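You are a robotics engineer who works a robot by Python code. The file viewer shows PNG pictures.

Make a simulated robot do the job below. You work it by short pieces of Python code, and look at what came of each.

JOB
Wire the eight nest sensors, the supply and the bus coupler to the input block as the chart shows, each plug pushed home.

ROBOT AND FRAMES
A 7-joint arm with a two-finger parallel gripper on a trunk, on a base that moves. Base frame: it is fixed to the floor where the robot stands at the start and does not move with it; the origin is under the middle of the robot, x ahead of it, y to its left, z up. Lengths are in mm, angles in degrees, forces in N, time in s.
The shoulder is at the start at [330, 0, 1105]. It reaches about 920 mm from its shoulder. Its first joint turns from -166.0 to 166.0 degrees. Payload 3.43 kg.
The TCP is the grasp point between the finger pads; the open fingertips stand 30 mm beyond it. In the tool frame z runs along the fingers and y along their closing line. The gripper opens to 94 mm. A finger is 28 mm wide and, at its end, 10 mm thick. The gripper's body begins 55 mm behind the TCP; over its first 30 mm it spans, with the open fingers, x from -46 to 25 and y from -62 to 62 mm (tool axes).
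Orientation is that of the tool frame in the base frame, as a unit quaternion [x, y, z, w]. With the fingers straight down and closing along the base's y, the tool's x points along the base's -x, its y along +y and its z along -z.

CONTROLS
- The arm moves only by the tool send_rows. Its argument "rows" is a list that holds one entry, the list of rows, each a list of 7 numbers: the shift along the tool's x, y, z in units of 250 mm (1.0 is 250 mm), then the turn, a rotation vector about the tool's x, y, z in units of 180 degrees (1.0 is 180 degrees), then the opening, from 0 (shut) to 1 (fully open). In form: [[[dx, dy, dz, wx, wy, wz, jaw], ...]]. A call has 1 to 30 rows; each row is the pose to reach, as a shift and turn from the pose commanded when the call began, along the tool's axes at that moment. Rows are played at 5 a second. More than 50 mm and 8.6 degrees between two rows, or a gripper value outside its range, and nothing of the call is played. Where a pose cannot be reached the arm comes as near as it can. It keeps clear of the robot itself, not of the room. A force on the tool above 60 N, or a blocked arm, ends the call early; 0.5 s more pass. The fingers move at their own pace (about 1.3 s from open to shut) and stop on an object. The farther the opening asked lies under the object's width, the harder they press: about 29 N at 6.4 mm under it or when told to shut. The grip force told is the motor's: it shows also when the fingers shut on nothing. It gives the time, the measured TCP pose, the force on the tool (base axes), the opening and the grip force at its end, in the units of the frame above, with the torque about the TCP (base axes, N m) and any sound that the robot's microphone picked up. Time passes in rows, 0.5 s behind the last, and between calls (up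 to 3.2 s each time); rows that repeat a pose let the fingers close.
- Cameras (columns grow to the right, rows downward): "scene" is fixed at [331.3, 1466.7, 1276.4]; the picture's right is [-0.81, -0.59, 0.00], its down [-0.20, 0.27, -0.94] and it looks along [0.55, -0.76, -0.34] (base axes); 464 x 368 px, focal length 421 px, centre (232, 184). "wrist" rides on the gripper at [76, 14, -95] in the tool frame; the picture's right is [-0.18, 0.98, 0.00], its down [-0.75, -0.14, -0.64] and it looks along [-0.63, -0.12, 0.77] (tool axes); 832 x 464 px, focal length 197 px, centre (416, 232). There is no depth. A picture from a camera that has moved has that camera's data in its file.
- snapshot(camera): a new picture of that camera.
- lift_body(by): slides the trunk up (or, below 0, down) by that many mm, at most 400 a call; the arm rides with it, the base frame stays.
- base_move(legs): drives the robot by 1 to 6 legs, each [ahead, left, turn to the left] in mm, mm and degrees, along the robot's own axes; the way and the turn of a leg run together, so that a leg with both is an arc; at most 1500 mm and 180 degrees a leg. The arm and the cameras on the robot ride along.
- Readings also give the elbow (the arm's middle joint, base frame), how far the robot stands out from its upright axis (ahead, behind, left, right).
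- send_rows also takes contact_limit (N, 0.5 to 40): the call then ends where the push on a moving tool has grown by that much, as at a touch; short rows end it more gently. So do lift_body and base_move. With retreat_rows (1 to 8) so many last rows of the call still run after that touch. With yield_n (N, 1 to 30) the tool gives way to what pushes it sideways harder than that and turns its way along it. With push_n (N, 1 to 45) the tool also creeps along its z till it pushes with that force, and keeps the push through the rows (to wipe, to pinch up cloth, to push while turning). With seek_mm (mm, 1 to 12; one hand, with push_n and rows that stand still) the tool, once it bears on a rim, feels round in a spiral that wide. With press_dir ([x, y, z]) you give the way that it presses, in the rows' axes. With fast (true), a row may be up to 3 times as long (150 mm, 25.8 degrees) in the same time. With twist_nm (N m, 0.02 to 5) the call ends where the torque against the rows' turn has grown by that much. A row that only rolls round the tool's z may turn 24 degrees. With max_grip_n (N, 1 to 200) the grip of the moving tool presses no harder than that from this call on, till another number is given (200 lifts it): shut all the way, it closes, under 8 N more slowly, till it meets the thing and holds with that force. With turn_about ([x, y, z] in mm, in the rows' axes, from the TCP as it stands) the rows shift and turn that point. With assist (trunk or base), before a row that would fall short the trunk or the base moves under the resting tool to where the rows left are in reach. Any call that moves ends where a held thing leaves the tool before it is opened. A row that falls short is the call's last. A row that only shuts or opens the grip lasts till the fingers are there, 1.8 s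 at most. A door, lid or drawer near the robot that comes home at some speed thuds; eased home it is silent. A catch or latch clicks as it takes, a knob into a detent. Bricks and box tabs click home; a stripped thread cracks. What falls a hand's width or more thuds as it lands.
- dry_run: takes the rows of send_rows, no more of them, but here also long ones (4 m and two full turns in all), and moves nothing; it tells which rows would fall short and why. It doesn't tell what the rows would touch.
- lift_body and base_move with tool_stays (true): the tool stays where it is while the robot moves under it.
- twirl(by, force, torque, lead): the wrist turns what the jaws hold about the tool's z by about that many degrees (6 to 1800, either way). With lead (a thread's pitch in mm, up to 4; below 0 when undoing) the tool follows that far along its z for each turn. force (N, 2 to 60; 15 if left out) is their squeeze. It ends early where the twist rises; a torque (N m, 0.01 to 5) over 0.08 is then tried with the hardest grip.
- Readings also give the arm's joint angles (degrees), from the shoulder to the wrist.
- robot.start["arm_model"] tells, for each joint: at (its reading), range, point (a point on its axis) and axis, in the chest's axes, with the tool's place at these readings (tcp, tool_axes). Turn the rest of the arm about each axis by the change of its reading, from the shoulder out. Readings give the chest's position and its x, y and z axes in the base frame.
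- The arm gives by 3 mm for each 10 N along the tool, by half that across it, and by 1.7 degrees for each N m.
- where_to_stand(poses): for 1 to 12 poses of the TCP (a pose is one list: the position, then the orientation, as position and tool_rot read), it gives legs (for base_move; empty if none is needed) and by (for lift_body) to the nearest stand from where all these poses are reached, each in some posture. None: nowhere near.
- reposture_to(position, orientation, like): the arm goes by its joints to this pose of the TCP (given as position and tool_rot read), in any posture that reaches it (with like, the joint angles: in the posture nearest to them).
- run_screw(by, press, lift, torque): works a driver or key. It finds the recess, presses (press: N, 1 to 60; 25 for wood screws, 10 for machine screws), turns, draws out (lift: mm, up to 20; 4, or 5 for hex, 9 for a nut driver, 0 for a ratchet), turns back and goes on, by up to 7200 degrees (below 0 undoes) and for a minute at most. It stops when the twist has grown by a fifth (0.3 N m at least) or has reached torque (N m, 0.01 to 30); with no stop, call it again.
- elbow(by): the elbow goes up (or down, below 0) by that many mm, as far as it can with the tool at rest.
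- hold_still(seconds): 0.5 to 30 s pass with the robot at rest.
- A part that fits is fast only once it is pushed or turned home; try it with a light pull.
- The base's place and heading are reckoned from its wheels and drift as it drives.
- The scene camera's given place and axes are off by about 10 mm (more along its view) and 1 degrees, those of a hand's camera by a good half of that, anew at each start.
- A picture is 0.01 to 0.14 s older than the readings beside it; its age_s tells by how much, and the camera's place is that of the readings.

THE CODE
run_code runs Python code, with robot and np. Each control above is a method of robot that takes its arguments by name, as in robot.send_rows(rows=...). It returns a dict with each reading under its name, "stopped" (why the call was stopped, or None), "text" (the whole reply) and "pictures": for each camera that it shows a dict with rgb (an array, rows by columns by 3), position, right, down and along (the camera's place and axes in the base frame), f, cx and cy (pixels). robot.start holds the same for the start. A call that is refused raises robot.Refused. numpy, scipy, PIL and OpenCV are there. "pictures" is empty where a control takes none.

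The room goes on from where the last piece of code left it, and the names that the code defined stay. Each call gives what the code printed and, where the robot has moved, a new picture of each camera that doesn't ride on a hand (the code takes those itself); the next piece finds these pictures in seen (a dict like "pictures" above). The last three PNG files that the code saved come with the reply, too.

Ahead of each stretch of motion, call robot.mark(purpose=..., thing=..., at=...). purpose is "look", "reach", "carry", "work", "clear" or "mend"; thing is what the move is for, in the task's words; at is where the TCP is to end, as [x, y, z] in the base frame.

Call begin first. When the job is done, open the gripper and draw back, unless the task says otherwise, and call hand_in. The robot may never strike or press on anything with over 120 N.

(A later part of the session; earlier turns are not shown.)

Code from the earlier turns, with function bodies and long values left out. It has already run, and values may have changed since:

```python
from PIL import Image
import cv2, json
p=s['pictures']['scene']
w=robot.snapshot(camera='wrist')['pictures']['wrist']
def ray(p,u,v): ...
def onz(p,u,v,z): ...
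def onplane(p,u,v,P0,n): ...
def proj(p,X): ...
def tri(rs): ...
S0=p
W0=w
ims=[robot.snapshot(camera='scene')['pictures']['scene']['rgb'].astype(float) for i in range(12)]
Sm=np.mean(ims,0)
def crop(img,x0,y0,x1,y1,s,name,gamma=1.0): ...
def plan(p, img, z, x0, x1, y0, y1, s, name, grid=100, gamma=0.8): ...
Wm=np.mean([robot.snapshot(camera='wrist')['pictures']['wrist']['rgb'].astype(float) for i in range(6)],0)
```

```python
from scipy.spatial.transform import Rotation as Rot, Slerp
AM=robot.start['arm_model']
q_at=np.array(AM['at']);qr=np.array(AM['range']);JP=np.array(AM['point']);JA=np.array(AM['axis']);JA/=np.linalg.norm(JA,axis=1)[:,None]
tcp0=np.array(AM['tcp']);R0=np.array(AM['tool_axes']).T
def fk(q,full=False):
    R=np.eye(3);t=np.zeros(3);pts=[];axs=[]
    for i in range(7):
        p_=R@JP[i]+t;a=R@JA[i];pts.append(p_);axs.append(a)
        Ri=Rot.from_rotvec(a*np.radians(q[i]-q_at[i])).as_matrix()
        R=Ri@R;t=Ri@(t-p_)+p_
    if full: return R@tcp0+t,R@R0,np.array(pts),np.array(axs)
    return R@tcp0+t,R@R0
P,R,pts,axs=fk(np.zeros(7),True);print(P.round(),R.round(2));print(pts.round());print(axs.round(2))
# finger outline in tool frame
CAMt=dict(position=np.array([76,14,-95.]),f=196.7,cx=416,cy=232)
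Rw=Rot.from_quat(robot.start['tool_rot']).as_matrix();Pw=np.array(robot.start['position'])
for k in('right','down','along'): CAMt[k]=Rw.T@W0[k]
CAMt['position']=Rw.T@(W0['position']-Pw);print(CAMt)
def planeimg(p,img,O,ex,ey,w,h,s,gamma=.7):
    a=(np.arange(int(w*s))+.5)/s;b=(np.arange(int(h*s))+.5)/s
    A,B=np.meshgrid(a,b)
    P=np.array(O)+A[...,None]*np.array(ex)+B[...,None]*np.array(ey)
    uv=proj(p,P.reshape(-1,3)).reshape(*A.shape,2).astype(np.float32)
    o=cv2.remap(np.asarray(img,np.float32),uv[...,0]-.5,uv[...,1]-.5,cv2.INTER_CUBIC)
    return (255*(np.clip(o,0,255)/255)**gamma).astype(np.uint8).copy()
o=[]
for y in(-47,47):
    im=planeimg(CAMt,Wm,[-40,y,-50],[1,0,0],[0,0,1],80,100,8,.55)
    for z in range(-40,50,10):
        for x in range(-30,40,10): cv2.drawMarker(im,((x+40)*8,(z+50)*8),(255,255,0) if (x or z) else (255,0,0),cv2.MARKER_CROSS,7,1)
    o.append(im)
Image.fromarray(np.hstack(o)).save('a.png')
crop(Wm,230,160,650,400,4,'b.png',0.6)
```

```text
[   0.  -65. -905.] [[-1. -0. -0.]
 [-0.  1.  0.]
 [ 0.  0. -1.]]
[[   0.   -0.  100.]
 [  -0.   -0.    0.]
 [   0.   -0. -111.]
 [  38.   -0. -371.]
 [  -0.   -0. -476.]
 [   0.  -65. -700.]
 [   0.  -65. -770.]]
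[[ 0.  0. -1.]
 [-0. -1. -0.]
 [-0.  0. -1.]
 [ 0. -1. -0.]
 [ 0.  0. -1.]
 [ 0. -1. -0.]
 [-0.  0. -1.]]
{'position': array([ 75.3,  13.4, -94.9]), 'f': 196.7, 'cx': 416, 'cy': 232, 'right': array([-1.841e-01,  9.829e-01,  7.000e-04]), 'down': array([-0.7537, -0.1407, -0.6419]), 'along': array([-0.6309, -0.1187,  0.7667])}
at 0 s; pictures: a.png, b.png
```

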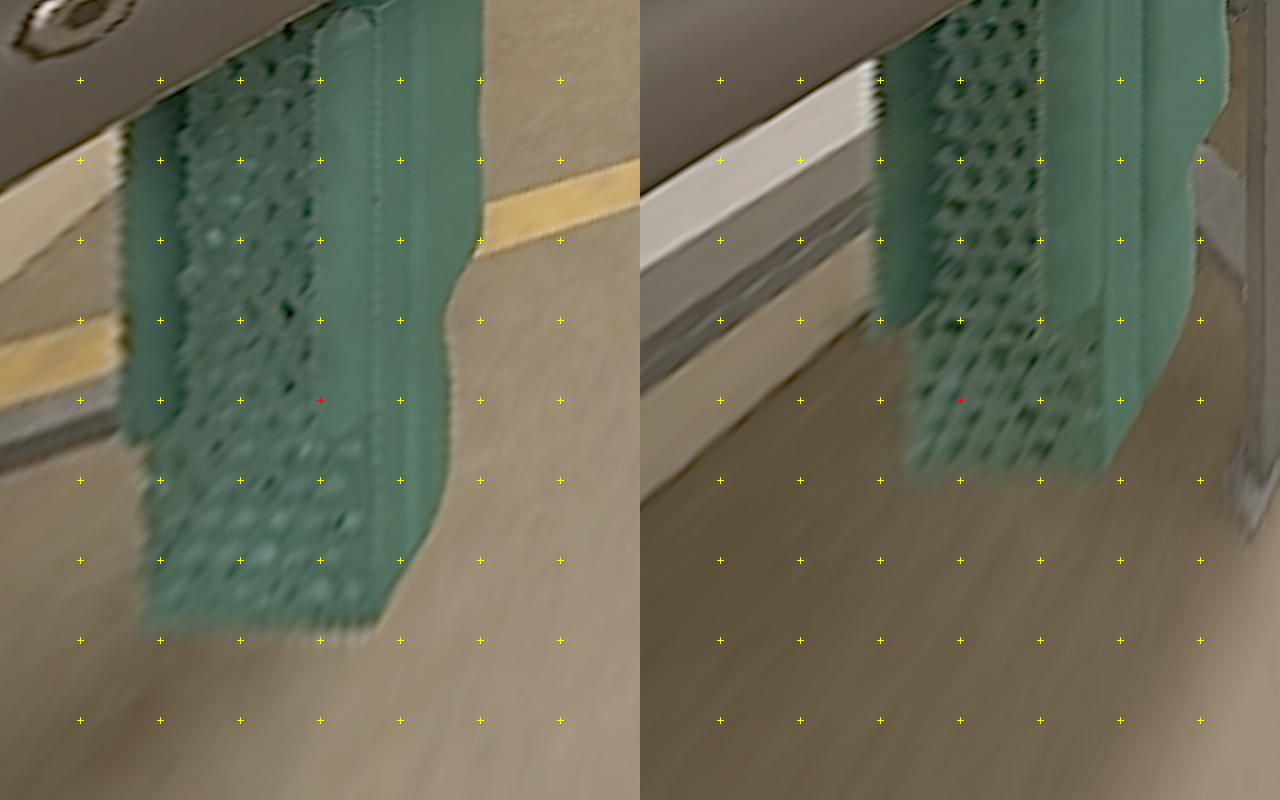

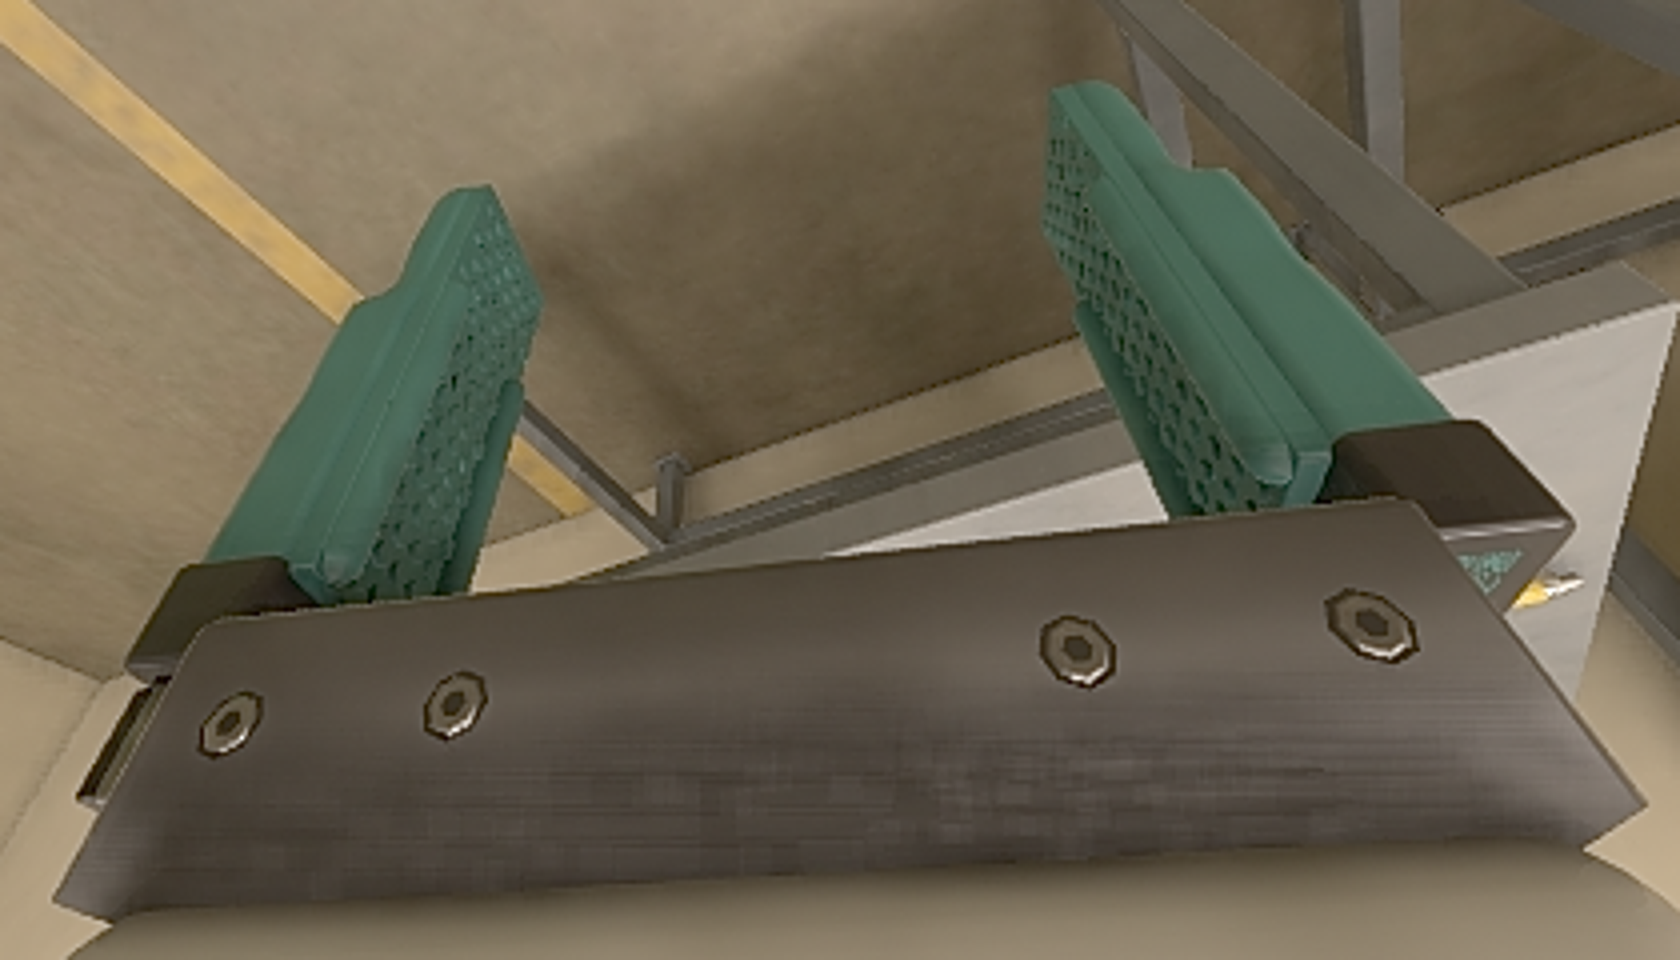

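```python
from scipy.interpolate import PchipInterpolator
from scipy.optimize import least_squares
PHI=np.radians(17.7)
def Rz(a): return Rot.from_rotvec([0,0,a]).as_matrix()
TB=dict(R=Rz(PHI),t=np.zeros(3))      # table frame -> base frame
def t2b(P): return TB['R']@np.asarray(P,float)+TB['t']
def b2t(P): return (np.asarray(P,float)-TB['t'])@TB['R']
def toolR(yaw,tilt):
    a=np.array([np.cos(np.radians(yaw)),np.sin(np.radians(yaw)),0]);th=np.radians(tilt);Z=np.array([0,0,1.])
    z=np.sin(th)*a-np.cos(th)*Z;x=-np.cos(th)*a-np.sin(th)*Z
    return np.stack([x,np.cross(z,x),z],1)
def ik(P,R,q0,w=0.02,qn=None):
    qn=q0 if qn is None else qn
    def f(q):
        p_,r_=fk(q)
        return np.r_[p_-P,Rot.from_matrix(r_@R.T).as_rotvec()*300,w*(q-qn)]
    s=least_squares(f,np.clip(q0,qr[:,0]+1,qr[:,1]-1),bounds=(qr[:,0],qr[:,1]))
    return s.x,np.linalg.norm(s.fun[:6])
for n,(u,v) in dict(Y1L=(565,975),Y1R=(820,588),GL=(706,843),GR=(877,547),Y2L=(718,920),Y2R=(888,572),Y3L=(838,750),Y3R=(948,511),Y4L=(882,728),Y4R=(984,505),RL=(878,875),RR=(992,560),Y5L=(986,770),Y5R=(892,514),B1=(145,835),B2=(172,772)).items():
    print(n,b2t(onz(S0,u/3,v/3,808)).round())
tests=[((1160,680,850),0),((1160,-180,850),0),((1120,250,900),0),((1020,750,808),90),((810,450,808),90),((865,-60,808),-90),((895,-260,808),-90),((1020,70,808),-90),((1000,300,808),-90),((1000,200,808),90)]
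for sh in [(650,250,1300),(700,250,1330)]:
  print(sh)
  for G,yaw in tests:
    R=toolR(yaw,30);P=np.array(G)-24*R[:,2]-np.array(sh)
    az=np.degrees(np.arctan2(P[1],P[0]))
    q,e=ik(P,R,np.array([-az-40,50,50,80,-40,-80,0.]))
    print(G,yaw,q.round(),round(e,1))
print(robot.dry_run(rows=[[[-0.8,-0.8,-0.4,0,0,0,1]]]))
```

```text
Y1L [1019.  752.  808.]
Y1R [1017.  112.  808.]
GL [984. 598. 808.]
GR [984. -32. 808.]
Y2L [951. 676. 808.]
Y2R [959.  43. 808.]
Y3L [927. 443. 808.]
Y3R [ 927. -190.  808.]
Y4L [901. 397. 808.]
Y4R [ 888. -228.  808.]
RL [867. 599. 808.]
RR [858. -29. 808.]
Y5L [816. 439. 808.]
Y5R [ 989. -157.  808.]
B1 [1348.  707.  808.]
B2 [1389.  630.  808.]
(650, 250, 1300)
(1160, 680, 850) 0 [-74.  47.  48.  54. -52. -66.  41.] 0.0
(1160, -180, 850) 0 [ 19.  47.  47.  63.  -7. -82. -61.] 0.0
(1120, 250, 900) 0 [-73.  28.  80. 118. -21. -91. -20.] 0.0
(1020, 750, 808) 90 [-81.  38.  50.  73.  -3. -81. -57.] 0.0
(810, 450, 808) 90 [-137.   45.  133.  135.   -2. -103.  -96.] 0.0
(865, -60, 808) -90 [-34.  52. 116. 113. -45. -56.   0.] 0.0
(895, -260, 808) -90 [ 10.  30.  64.  83. -36. -68.  18.] 0.0
(1020, 70, 808) -90 [-60.  40.  99.  97. -62. -70.  52.] 0.0
(1000, 300, 808) -90 [-92.  40.  98.  95. -69. -85.  85.] 0.0
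(1000, 200, 808) 90 [ -80.  -14.   88.  115.   47. -111.  -79.] 0.0
(700, 250, 1330)
(1160, 680, 850) 0 [-82.  41.  52.  60. -52. -66.  44.] 0.0
(1160, -180, 850) 0 [ 19.  41.  49.  70.  -3. -85. -64.] 0.0
(1120, 250, 900) 0 [-83.  39. 101. 123. -24. -84. -34.] 0.0
(1020, 750, 808) 90 [-89.  31.  52.  77.  -1. -78. -52.] 0.0
(810, 450, 808) 90 [-150.   49.  143.  134.    3.  -93.  -93.] 0.0
(865, -60, 808) -90 [-30.  53. 123. 115. -36. -52. -13.] 0.0
(895, -260, 808) -90 [ 10.  26.  67.  85. -31. -66.  15.] 0.0
(1020, 70, 808) -90 [-61.  48. 115. 101. -64. -57.  44.] 0.0
(1000, 300, 808) -90 [-100.   46.  113.   98.  -73.  -75.   86.] 0.0
(1000, 200, 808) 90 [ -29.   -9.   43.  117.   39. -114.  -90.] 0.0
{'stopped': None, 'text': 'every row is in reach', 'every row is in reach': '', 'pictures': {}}
at 0 s; pictures: scene
```

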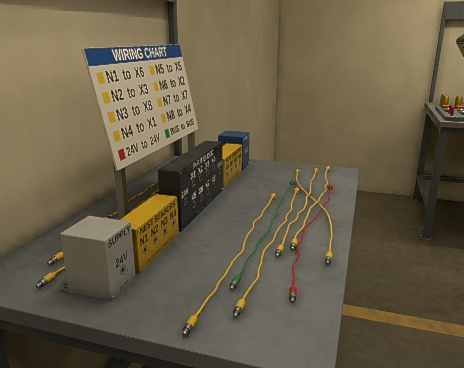

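```python
ST={'r':robot.start}
LOG=[]
def upd(r,show=True):
    ST['r']=r; LOG.append({k:v for k,v in r.items() if k!='pictures'})
    if show: brief(r)
    return r
def pose(r=None):
    r=r or ST['r']
    return b2t(r['position']), TB['R'].T@Rot.from_quat(r['tool_rot']).as_matrix()
def brief(r):
    P,R=pose(r)
    extra={k:v for k,v in r.items() if k not in('pictures','text','time_s','position','tool_rot','force','ft_torque','width','finger_force','joint angles','elbow','trunk travel left (down, up)','robot x, y, heading','stands out','chest position','chest axes','stopped')}
    print('t',r['time_s'],'TCP',P.round(1),'F',(np.array(r['force'])@TB['R']).round(1),'M',(np.array(r['ft_torque'])@TB['R']).round(2),'w',r['width'],'ff',r['finger_force'],'q',np.round(r['joint angles']).astype(int).tolist(),'stop:',r['stopped'],extra if extra else '')
def mark(purpose,thing,P): robot.mark(purpose=purpose,thing=thing,at=[float(round(x,1)) for x in t2b(P)])
mark('reach','the first sensor cable (stand before the bench)',[560,850,1175])
r=upd(robot.lift_body(by=185))
D=t2b([300,250,0])[:2]-np.array([3.3,0.7]);dphi=PHI-np.radians(0.1)
d=Rz(-dphi/2)[:2,:2]@D/np.sinc(dphi/2/np.pi)
print(d)
r=upd(robot.base_move(legs=[[float(d[0]),float(d[1]),float(np.degrees(dphi))]]))
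print(r['text'])
```

```text
t 2.9 TCP [ 433.2  492.2 1173. ] F [-0.8 -0.3  0.2] M [ 0.02 -0.01  0.  ] w 93.9 ff 0.1 q [-125, 81, 55, 62, -64, -115, 72] stop: None 
[255.34484864 294.37216369]
t 5.5 TCP [ 555.8  849.6 1173.5] F [-0.8 -0.6 -0.5] M [0.02 0.04 0.  ] w 93.9 ff 0.1 q [-125, 81, 55, 62, -64, -115, 72] stop: None 
time_s: 5.5
position: [271.2, 978.4, 1173.5]
tool_rot: [-0.156, 0.988, 0.0, 0.0]
force: [-0.6, -0.8, -0.5]
ft_torque: [0.01, 0.04, 0.0]
width: 93.9
finger_force: 0.1
joint angles: [-125.4, 81.4, 55.1, 61.8, -63.8, -115.4, 72.3]
elbow: [243.6, 672.9, 1251.7]
trunk travel left (down, up): [-482.0, 128.0]
robot x, y, heading: [208.7, 326.1, 17.9]
stands out: [557.0, 450.0, 671.0, 341.0]
chest position: [520.8, 427.3, 1288.1]
chest axes: [[0.9513, 0.3082, -0.0002], [-0.3082, 0.9513, -0.0003], [0.0001, 0.0003, 1.0]]
at 6 s; pictures: scene
```

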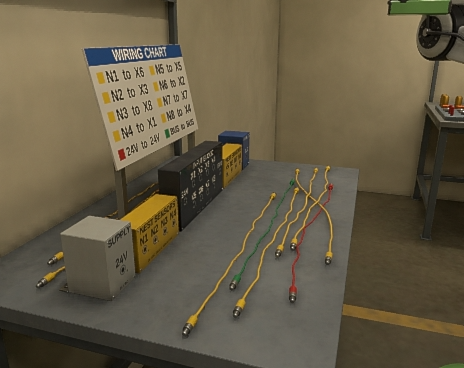

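```python
def mkrows(wps,v=200.,w=38.,r0=None,ease=True,jaw0=None,hold=0,minrows=1):
    """wps: list of (P,R,jaw mm) in table frame; smooth path from the present pose. returns list of (P,R,jaw)"""
    P0,R0_=pose(r0); j0=ST.get('jaw',94.) if jaw0 is None else jaw0
    Ps=[P0]+[np.array(a[0],float) for a in wps];Rs=[R0_]+[a[1] for a in wps];Js=[j0]+[a[2] for a in wps]
    vs=[(a[3] if len(a)>3 else v) for a in wps]
    T=[0]
    for i in range(1,len(Ps)):
        ang=np.degrees(Rot.from_matrix(Rs[i-1].T@Rs[i]).magnitude())
        T.append(T[-1]+max(np.linalg.norm(Ps[i]-Ps[i-1])/vs[i-1],ang/w,1e-2))
    T=np.array(T)
    fp=PchipInterpolator(T,np.array(Ps));sl=Slerp(T,Rot.from_matrix(np.array(Rs)))
    n=max(int(np.ceil(T[-1]*5+(1.5 if ease else 0))),minrows)
    while True:
        sp=np.ones(n)
        if ease and n>=4: sp[0]=.45;sp[1]=.85;sp[-1]=.35;sp[-2]=.75
        tt=np.minimum(np.cumsum(sp)/sp.sum()*T[-1],T[-1])
        PP=fp(tt);RR=sl(tt)
        dp=np.linalg.norm(np.diff(np.vstack([P0,PP]),axis=0),axis=1).max()
        allR=Rot.concatenate([Rot.from_matrix(R0_[None]),RR])
        da=np.degrees((allR[:-1].inv()*allR[1:]).magnitude()).max()
        if dp<48.5 and da<8.3: break
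        n+=1
    out=[(PP[i],RR[i].as_matrix(),float(np.interp(tt[i],T,Js))) for i in range(n)]
    return out+[out[-1]]*hold
def torows(seq,P0,R0_):
    return [[*(R0_.T@(P-P0)/250).tolist(),*(Rot.from_matrix(R0_.T@R).as_rotvec()/np.pi).tolist(),float(np.clip(j/94.,0,1))] for P,R,j in seq]
def dry(seq):
    P0,R0_=pose()
    if len(seq)>30: seq=[seq[int(round(i))] for i in np.linspace(0,len(seq)-1,30)]
    return robot.dry_run(rows=[torows(seq,P0,R0_)])['text']
def play(seq,show=True,**kw):
    k=int(np.ceil(len(seq)/30));m=int(np.ceil(len(seq)/k))
    for i in range(0,len(seq),m):
        P0,R0_=pose()
        r=upd(robot.send_rows(rows=[torows(seq[i:i+m],P0,R0_)],**kw),show)
        ST['jaw']=seq[i:i+m][-1][2]
        if r['stopped']: break
    return r
def move(wps,v=200.,w=38.,hold=0,check=True,show=True,minrows=1,ease=True,**kw):
    seq=mkrows(wps,v,w,hold=hold,minrows=minrows,ease=ease)
    if check:
        t=dry(seq)
        if 'every row is in reach' not in t:
            raise RuntimeError('DRY: '+t)
    return play(seq,show,**kw)
VIEWS=[]
def look(name=None,n=3):
    ps=[robot.snapshot(camera='wrist')['pictures']['wrist'] for i in range(n+1)][1:]
    p=dict(ps[-1]);p['img']=np.mean([a['rgb'].astype(np.float32) for a in ps],0).astype(np.float32)
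    p['base']={k:np.array(p[k]) for k in('position','right','down','along')}
    p['position']=b2t(p['position'])
    for k in('right','down','along'): p[k]=np.array(p[k])@TB['R']
    p['P'],p['R']=pose();p['w']=ST['r']['width'];p['name']=name;p['id']=len(VIEWS)
    del p['rgb'];VIEWS.append(p);return p
def show(p,name='w.png',s=2,gamma=.8):
    a=255*(np.clip(p['img'],0,255)/255)**gamma
    Image.fromarray(a.astype(np.uint8)[::-1,::-1]).resize((832*s,464*s),Image.BICUBIC).save(name)
mark('look','sockets and cables',[880,420,1100])
r=move([([880,420,1100],toolR(0,10),94)])
V=look('over');show(V)
plan(V,V['img'],805,750,1250,-320,830,1.4,'a.png')
```

```text
Traceback (most recent call last):
  File "code8", line 60, in <module>
    r=move([([880,420,1100],toolR(0,10),94)])
  File "code8", line 45, in move
    raise RuntimeError('DRY: '+t)
RuntimeError: DRY: would fall short: row 13, 14, 15, 16 (row 13: the arm would meet the robot's body; short by 24.0 mm and 0.0 degrees; another posture of the arm reaches the last pose; with assist the robot looks for a place from which the rows are in reach)
at 6 s; pictures: scene
```

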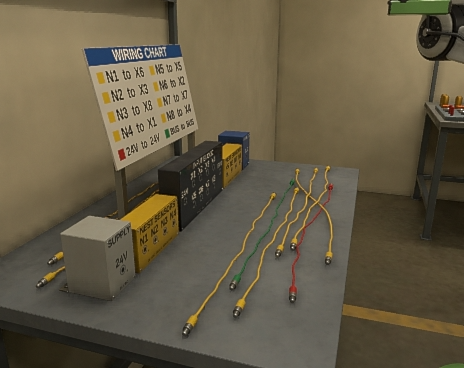

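```python
for P,t in [([900,480,1020],10),([930,500,1040],10),([900,400,1000],10),([950,450,1050],10),([880,550,1050],10)]:
    print(P,dry(mkrows([(P,toolR(0,t),94)])))
```

```text
[900, 480, 1020] every row is in reach
[930, 500, 1040] every row is in reach
[900, 400, 1000] every row is in reach
[950, 450, 1050] every row is in reach
[880, 550, 1050] every row is in reach
at 6 s; pictures: scene
```

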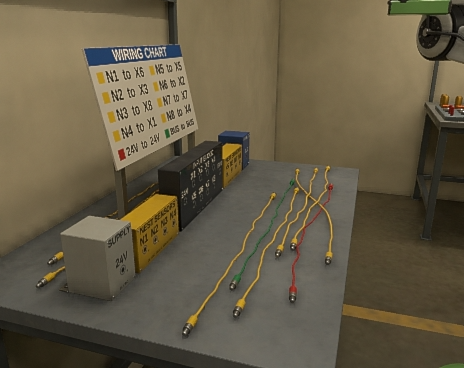

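```python
mark('look','sockets and cables',[900,450,1020])
r=move([([900,450,1020],toolR(0,12),94)])
V=look('over');show(V)
_=plan(V,V['img'],805,750,1250,-320,830,1.4,'a.png')
```

```text
t 9.7 TCP [ 898.8  448.9 1021.6] F [0.3 0.5 0.1] M [-0.03  0.02 -0.01] w 93.9 ff 0.0 q [-106, 68, 88, 129, -70, -94, -20] stop: None {"joints allow a turn about the tool's z of": [200.0, -160.0]}
at 10 s; pictures: scene, w.png, a.png
```

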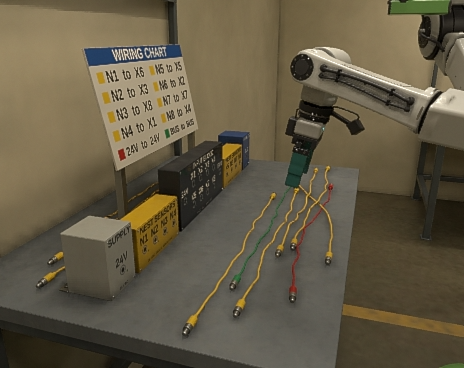

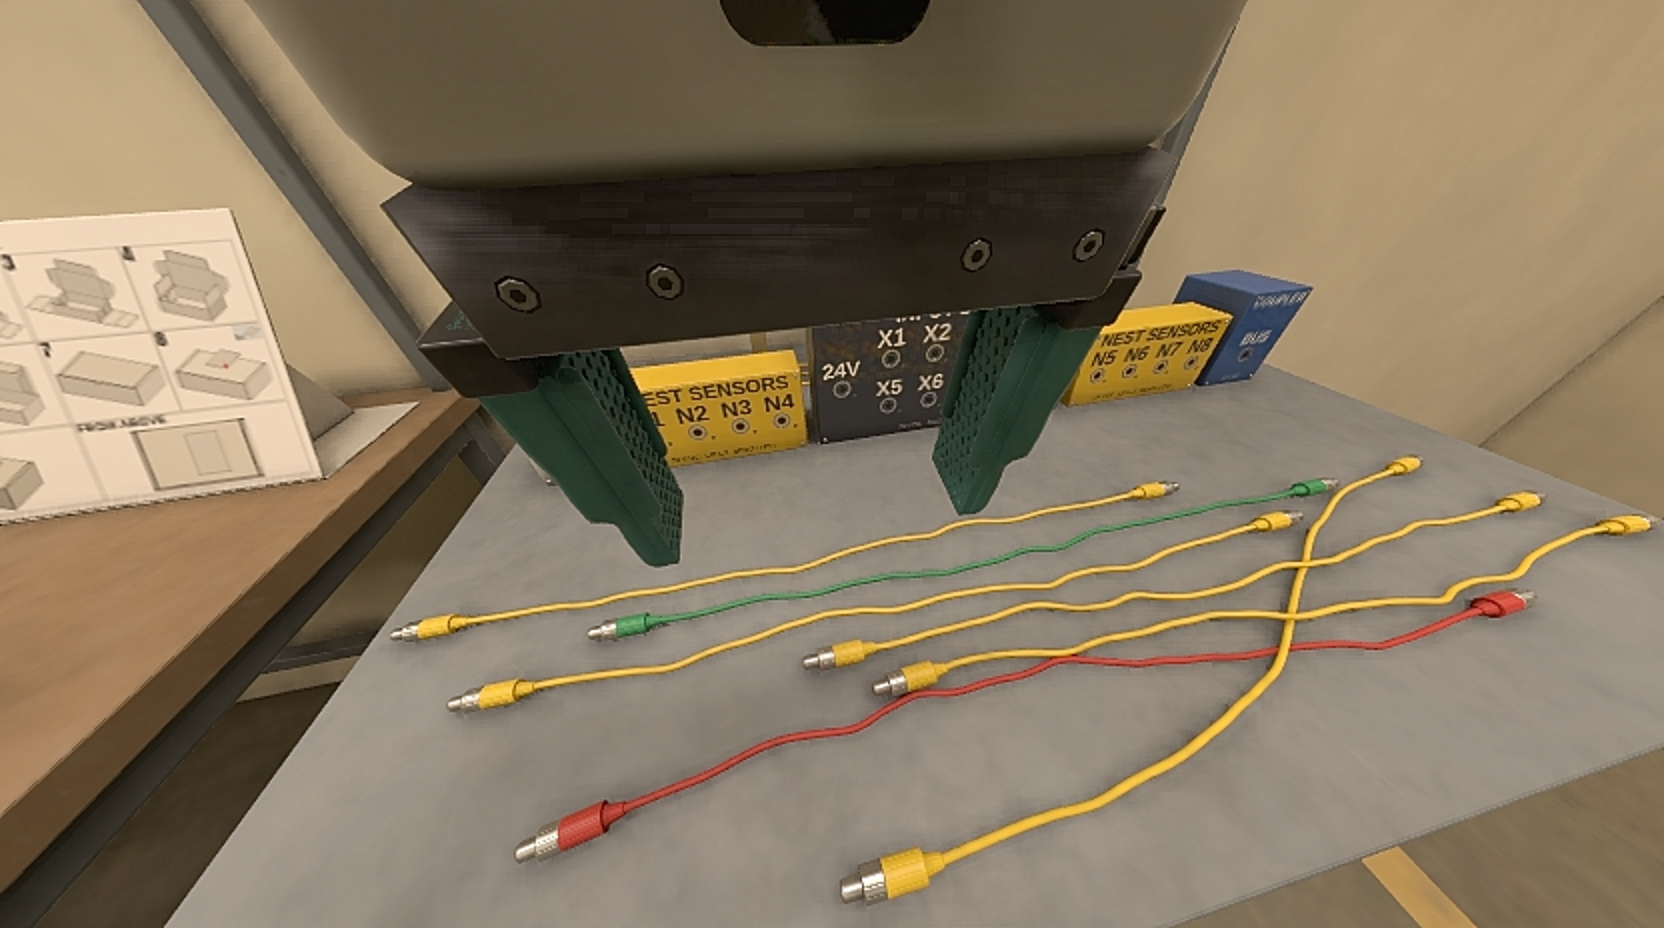

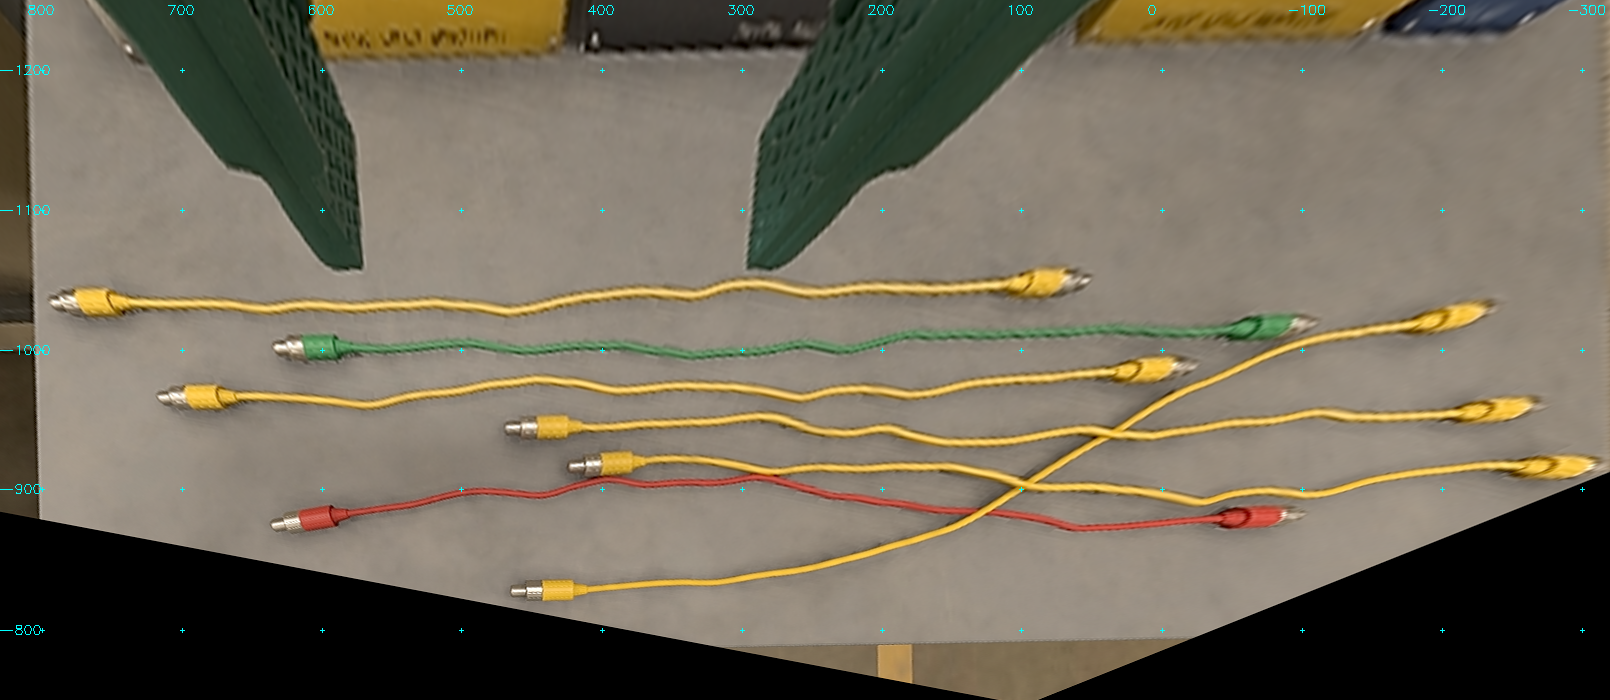

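```python
def zoom(p,x0,y0,x1,y1,s,name=None,gamma=.8,pts=None,grid=0):
    # coordinates are those of the picture turned upright (832x464)
    a=255*(np.clip(p['img'],0,255)/255)**gamma
    a=a.astype(np.uint8)[::-1,::-1][y0:y1,x0:x1]
    o=np.array(Image.fromarray(a).resize((int((x1-x0)*s),int((y1-y0)*s)),Image.BICUBIC))
    if pts is not None:
        for X in pts:
            u,v=proj(p,X);cv2.drawMarker(o,(int((832-u-x0)*s),int((464-v-y0)*s)),(255,0,255),cv2.MARKER_CROSS,9,1)
    if name: Image.fromarray(o).save(name)
    return o
Image.fromarray(np.vstack([zoom(V,400,405,500,460,12),zoom(V,245,385,345,440,12)])).save('a.png')
zoom(V,310,130,670,240,4.5,'b.png')
zoom(V,590,220,832,350,6.5,'c.png');
```

```text
at 10 s; pictures: a.png, b.png, c.png
```

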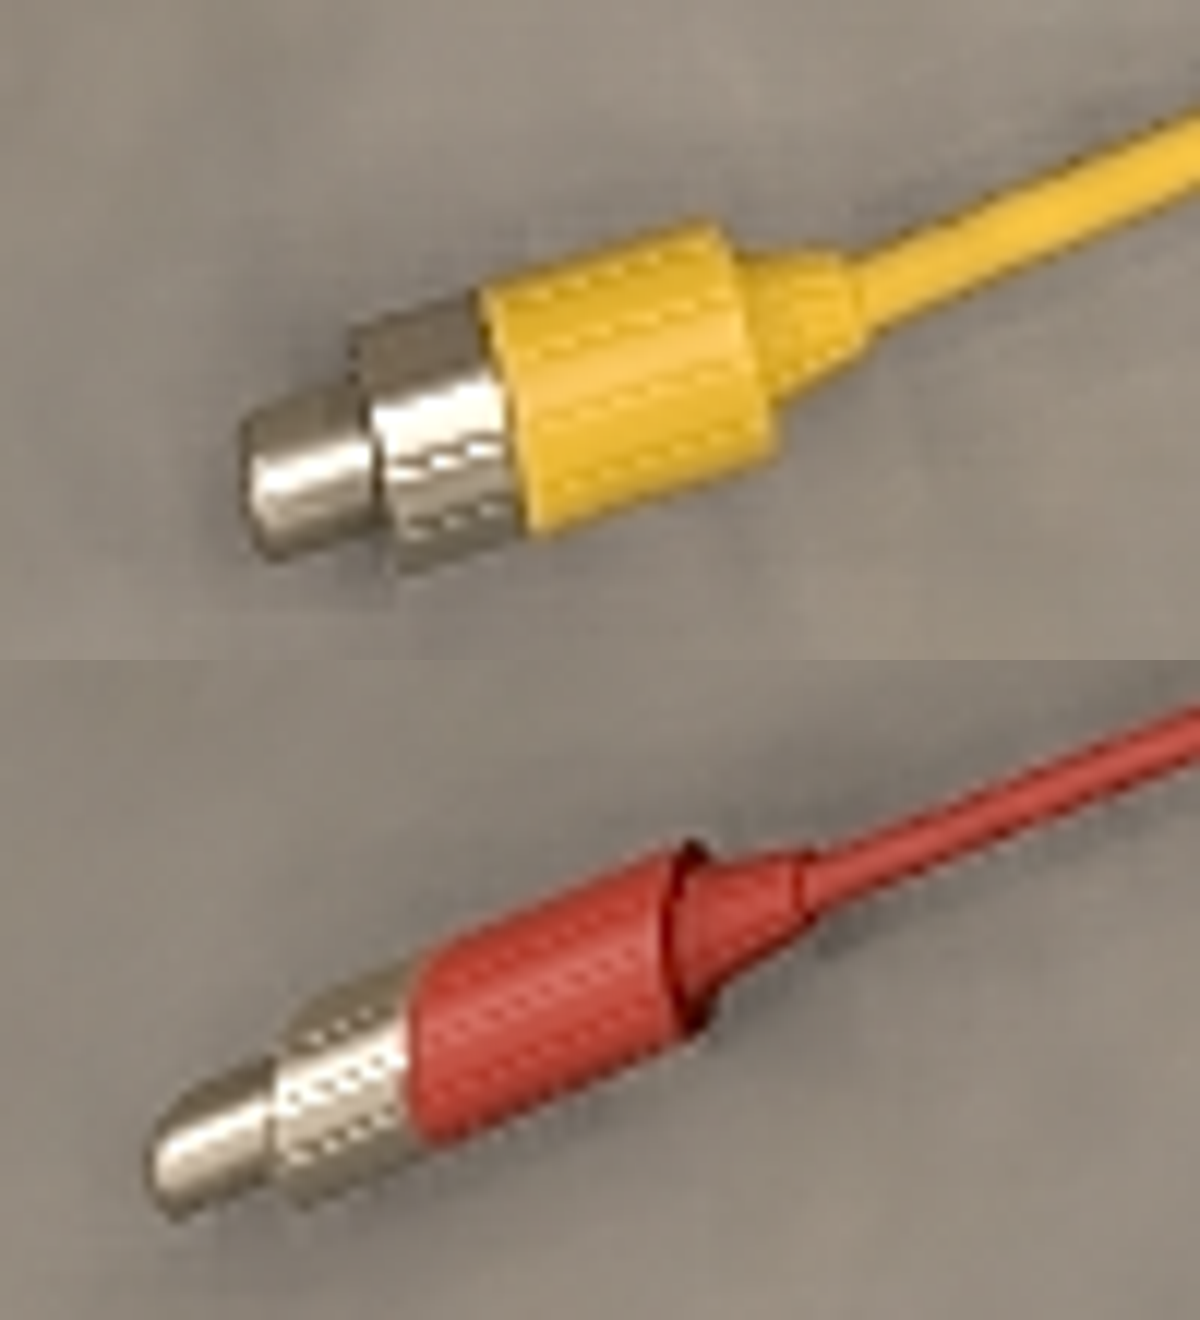

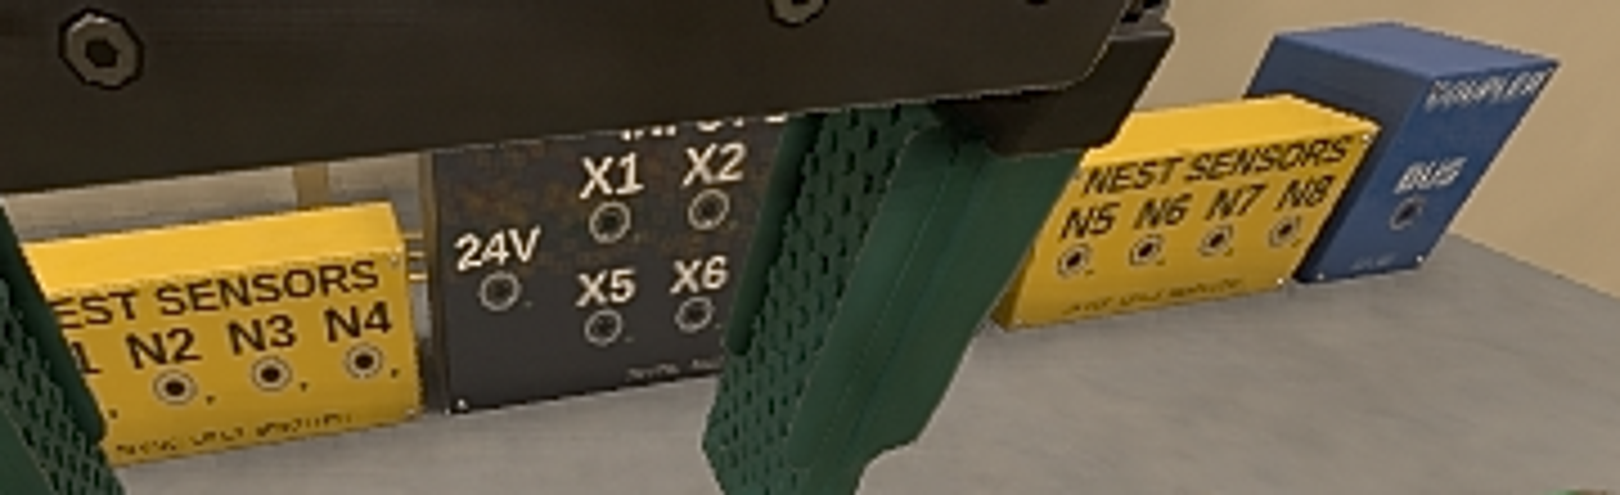

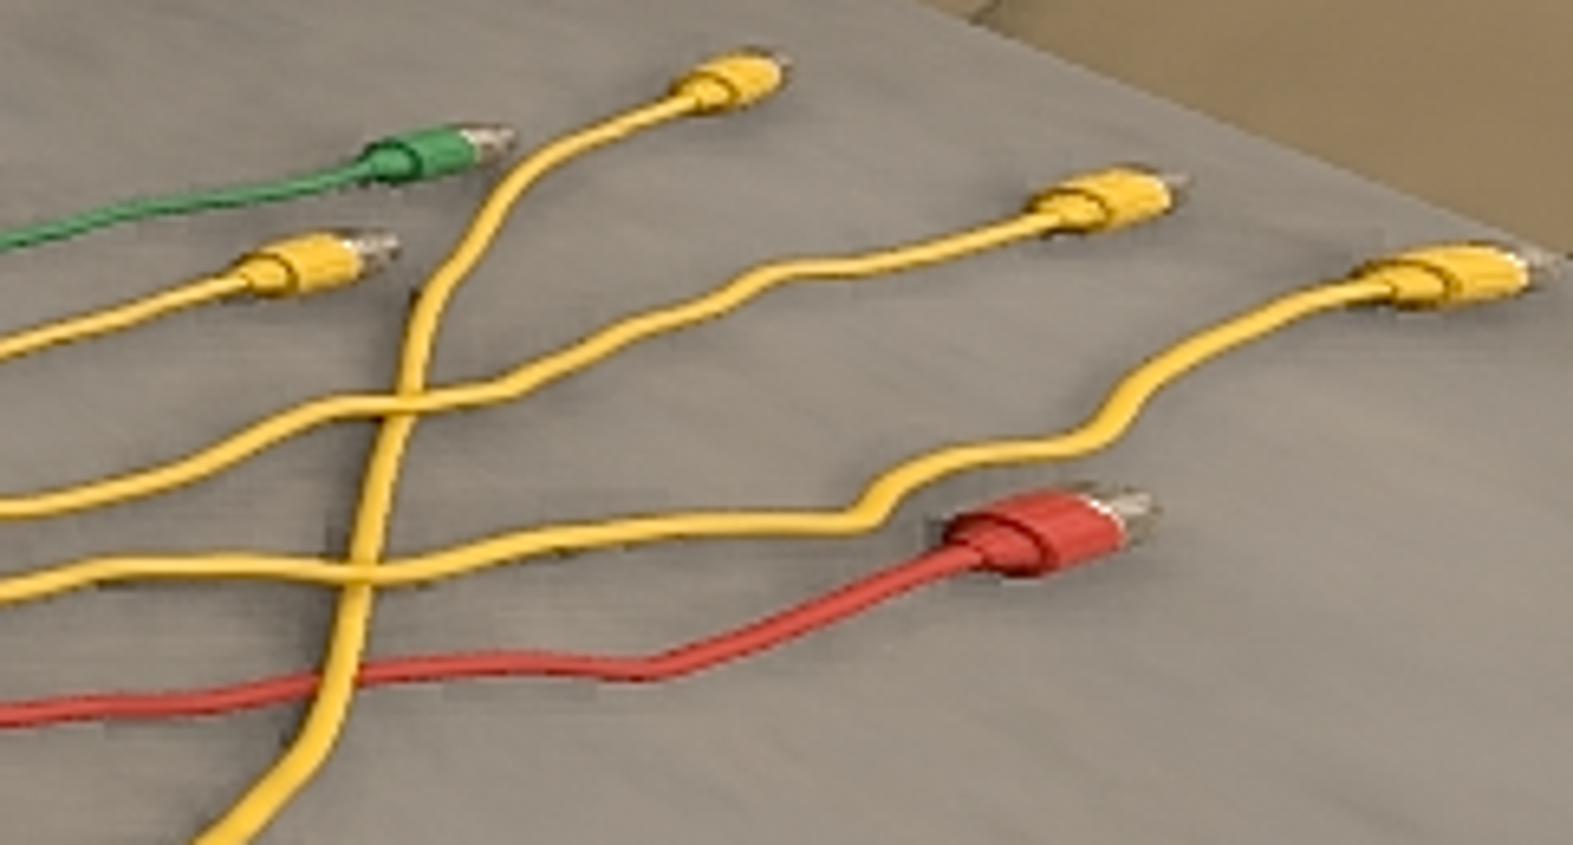

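```python
TILT=25.
def Qtool(tilt=TILT,clear=4.5,h=6.6):
    th=np.radians(tilt);a=np.array([-np.cos(th),0,np.sin(th)]);up=np.array([-np.sin(th),0,-np.cos(th)])
    return np.array([14,0,30.])+a*(28*np.cos(th)+clear)+up*h
QT=Qtool();print(QT)
def atQ(Q,yaw,jaw,v=None,tilt=TILT,qt=None):
    R=toolR(yaw,tilt);P=np.asarray(Q,float)-R@(QT if qt is None else qt)
    return (P,R,jaw) if v is None else (P,R,jaw,v)
def Qnow(qt=None):
    P,R=pose();return P+R@(QT if qt is None else qt)
wp=atQ([1030,770,885],90,32)
mark('reach','sensor cable plug for N1',wp[0])
r=move([wp])
V=look('Y1L');show(V)
```

```text
[-15.8666921    0.          36.64477299]
t 13.6 TCP [1031.9  741.1  911.2] F [-0.9 -0.   0.3] M [-0.02 -0.02 -0.02] w 32.5 ff 0.1 q [-81, 61, 72, 68, -33, -86, -71] stop: None {"joints allow a turn about the tool's z of": [230.0, -130.0]}
at 14 s; pictures: scene, w.png
```

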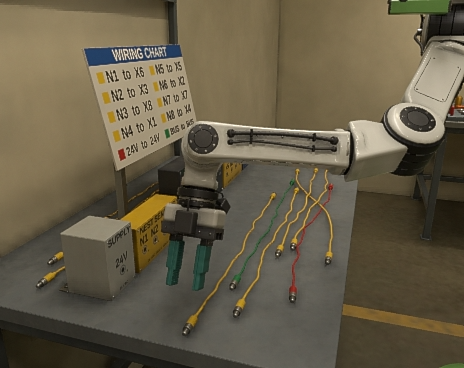

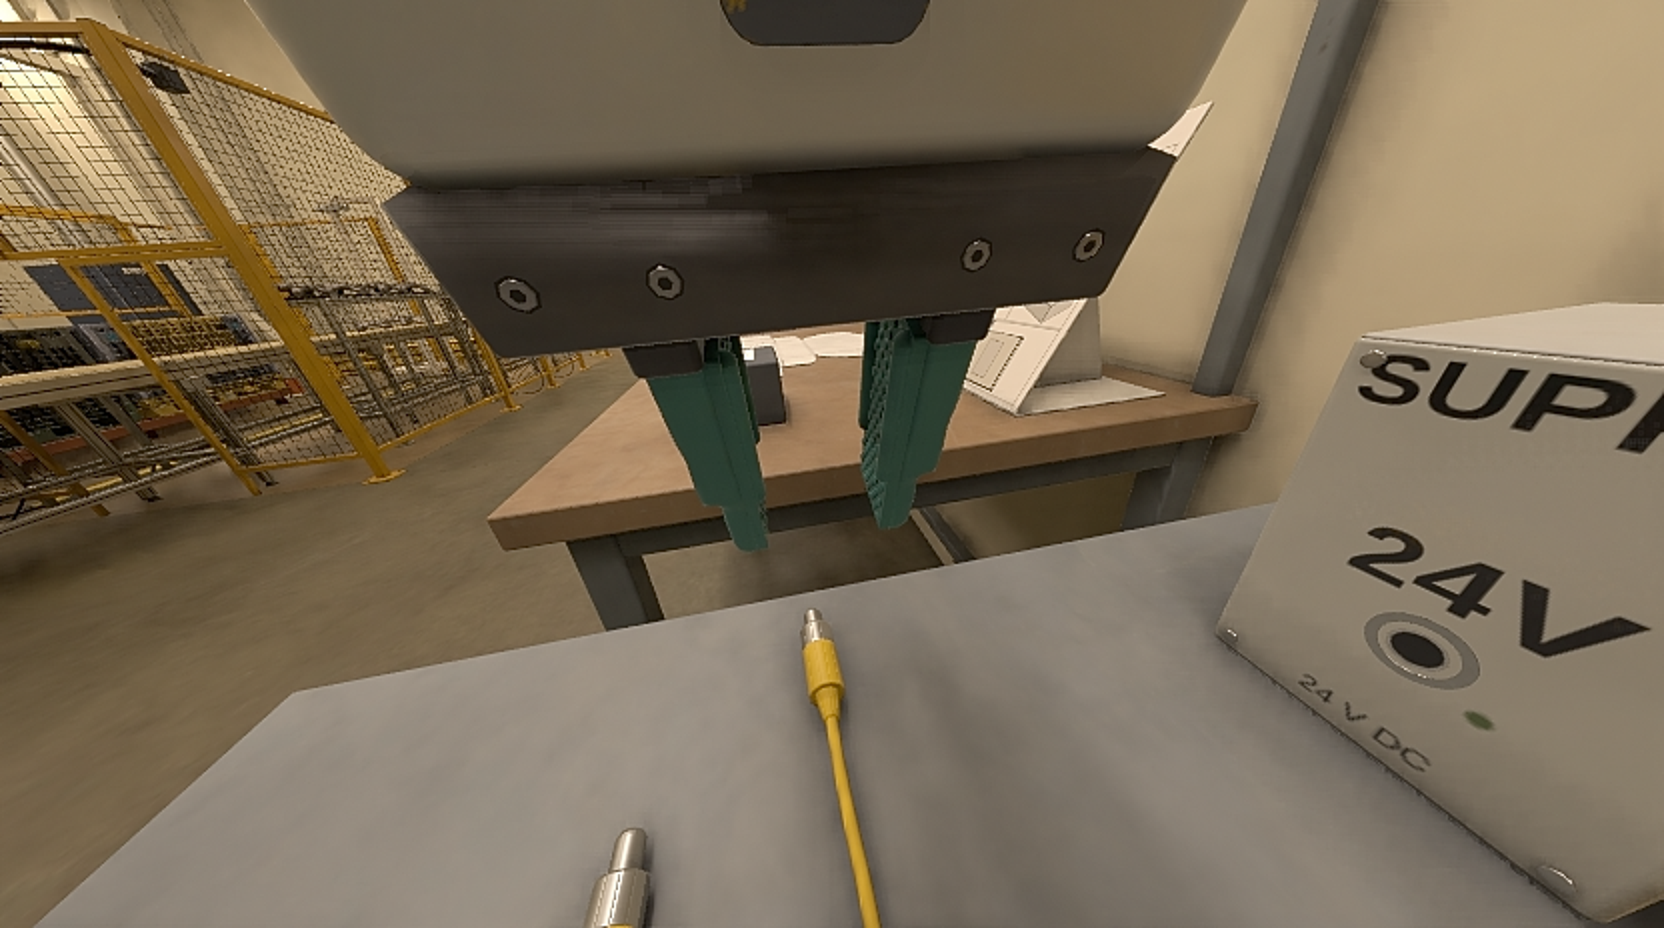

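```python
def gz(p,x0,y0,x1,y1,s,name=None,gamma=.7,step=10,pts=None):
    o=zoom(p,x0,y0,x1,y1,s,None,gamma,pts)
    for x in range(-(-x0//step)*step,x1,step):
        cv2.putText(o,str(x),(int((x-x0)*s)-12,12),0,0.4,(0,255,255),1)
        for y in range(-(-y0//step)*step,y1,step):
            cv2.circle(o,(int((x-x0)*s),int((y-y0)*s)),1,(0,255,255),-1)
    for y in range(-(-y0//step)*step,y1,step): cv2.putText(o,str(y),(0,int((y-y0)*s)+4),0,0.4,(0,255,255),1)
    if name: Image.fromarray(o).save(name)
    return o
V0,V1=VIEWS
Image.fromarray(np.vstack([np.hstack([gz(V0,295,225,355,295,10,gamma=.5),gz(V0,450,200,510,270,10,gamma=.5)]),np.hstack([gz(V1,345,215,405,285,10,gamma=.5),gz(V1,415,205,475,275,10,gamma=.5)])])).save('a.png')
Image.fromarray(np.hstack([gz(V1,385,295,435,375,12),gz(V1,285,384,345,464,12)])).save('b.png')
Image.fromarray(np.vstack([gz(V0,185,295,285,365,12),gz(V0,230,215,330,255,12)])).save('c.png')
```

```text
at 14 s; pictures: a.png, b.png, c.png
```

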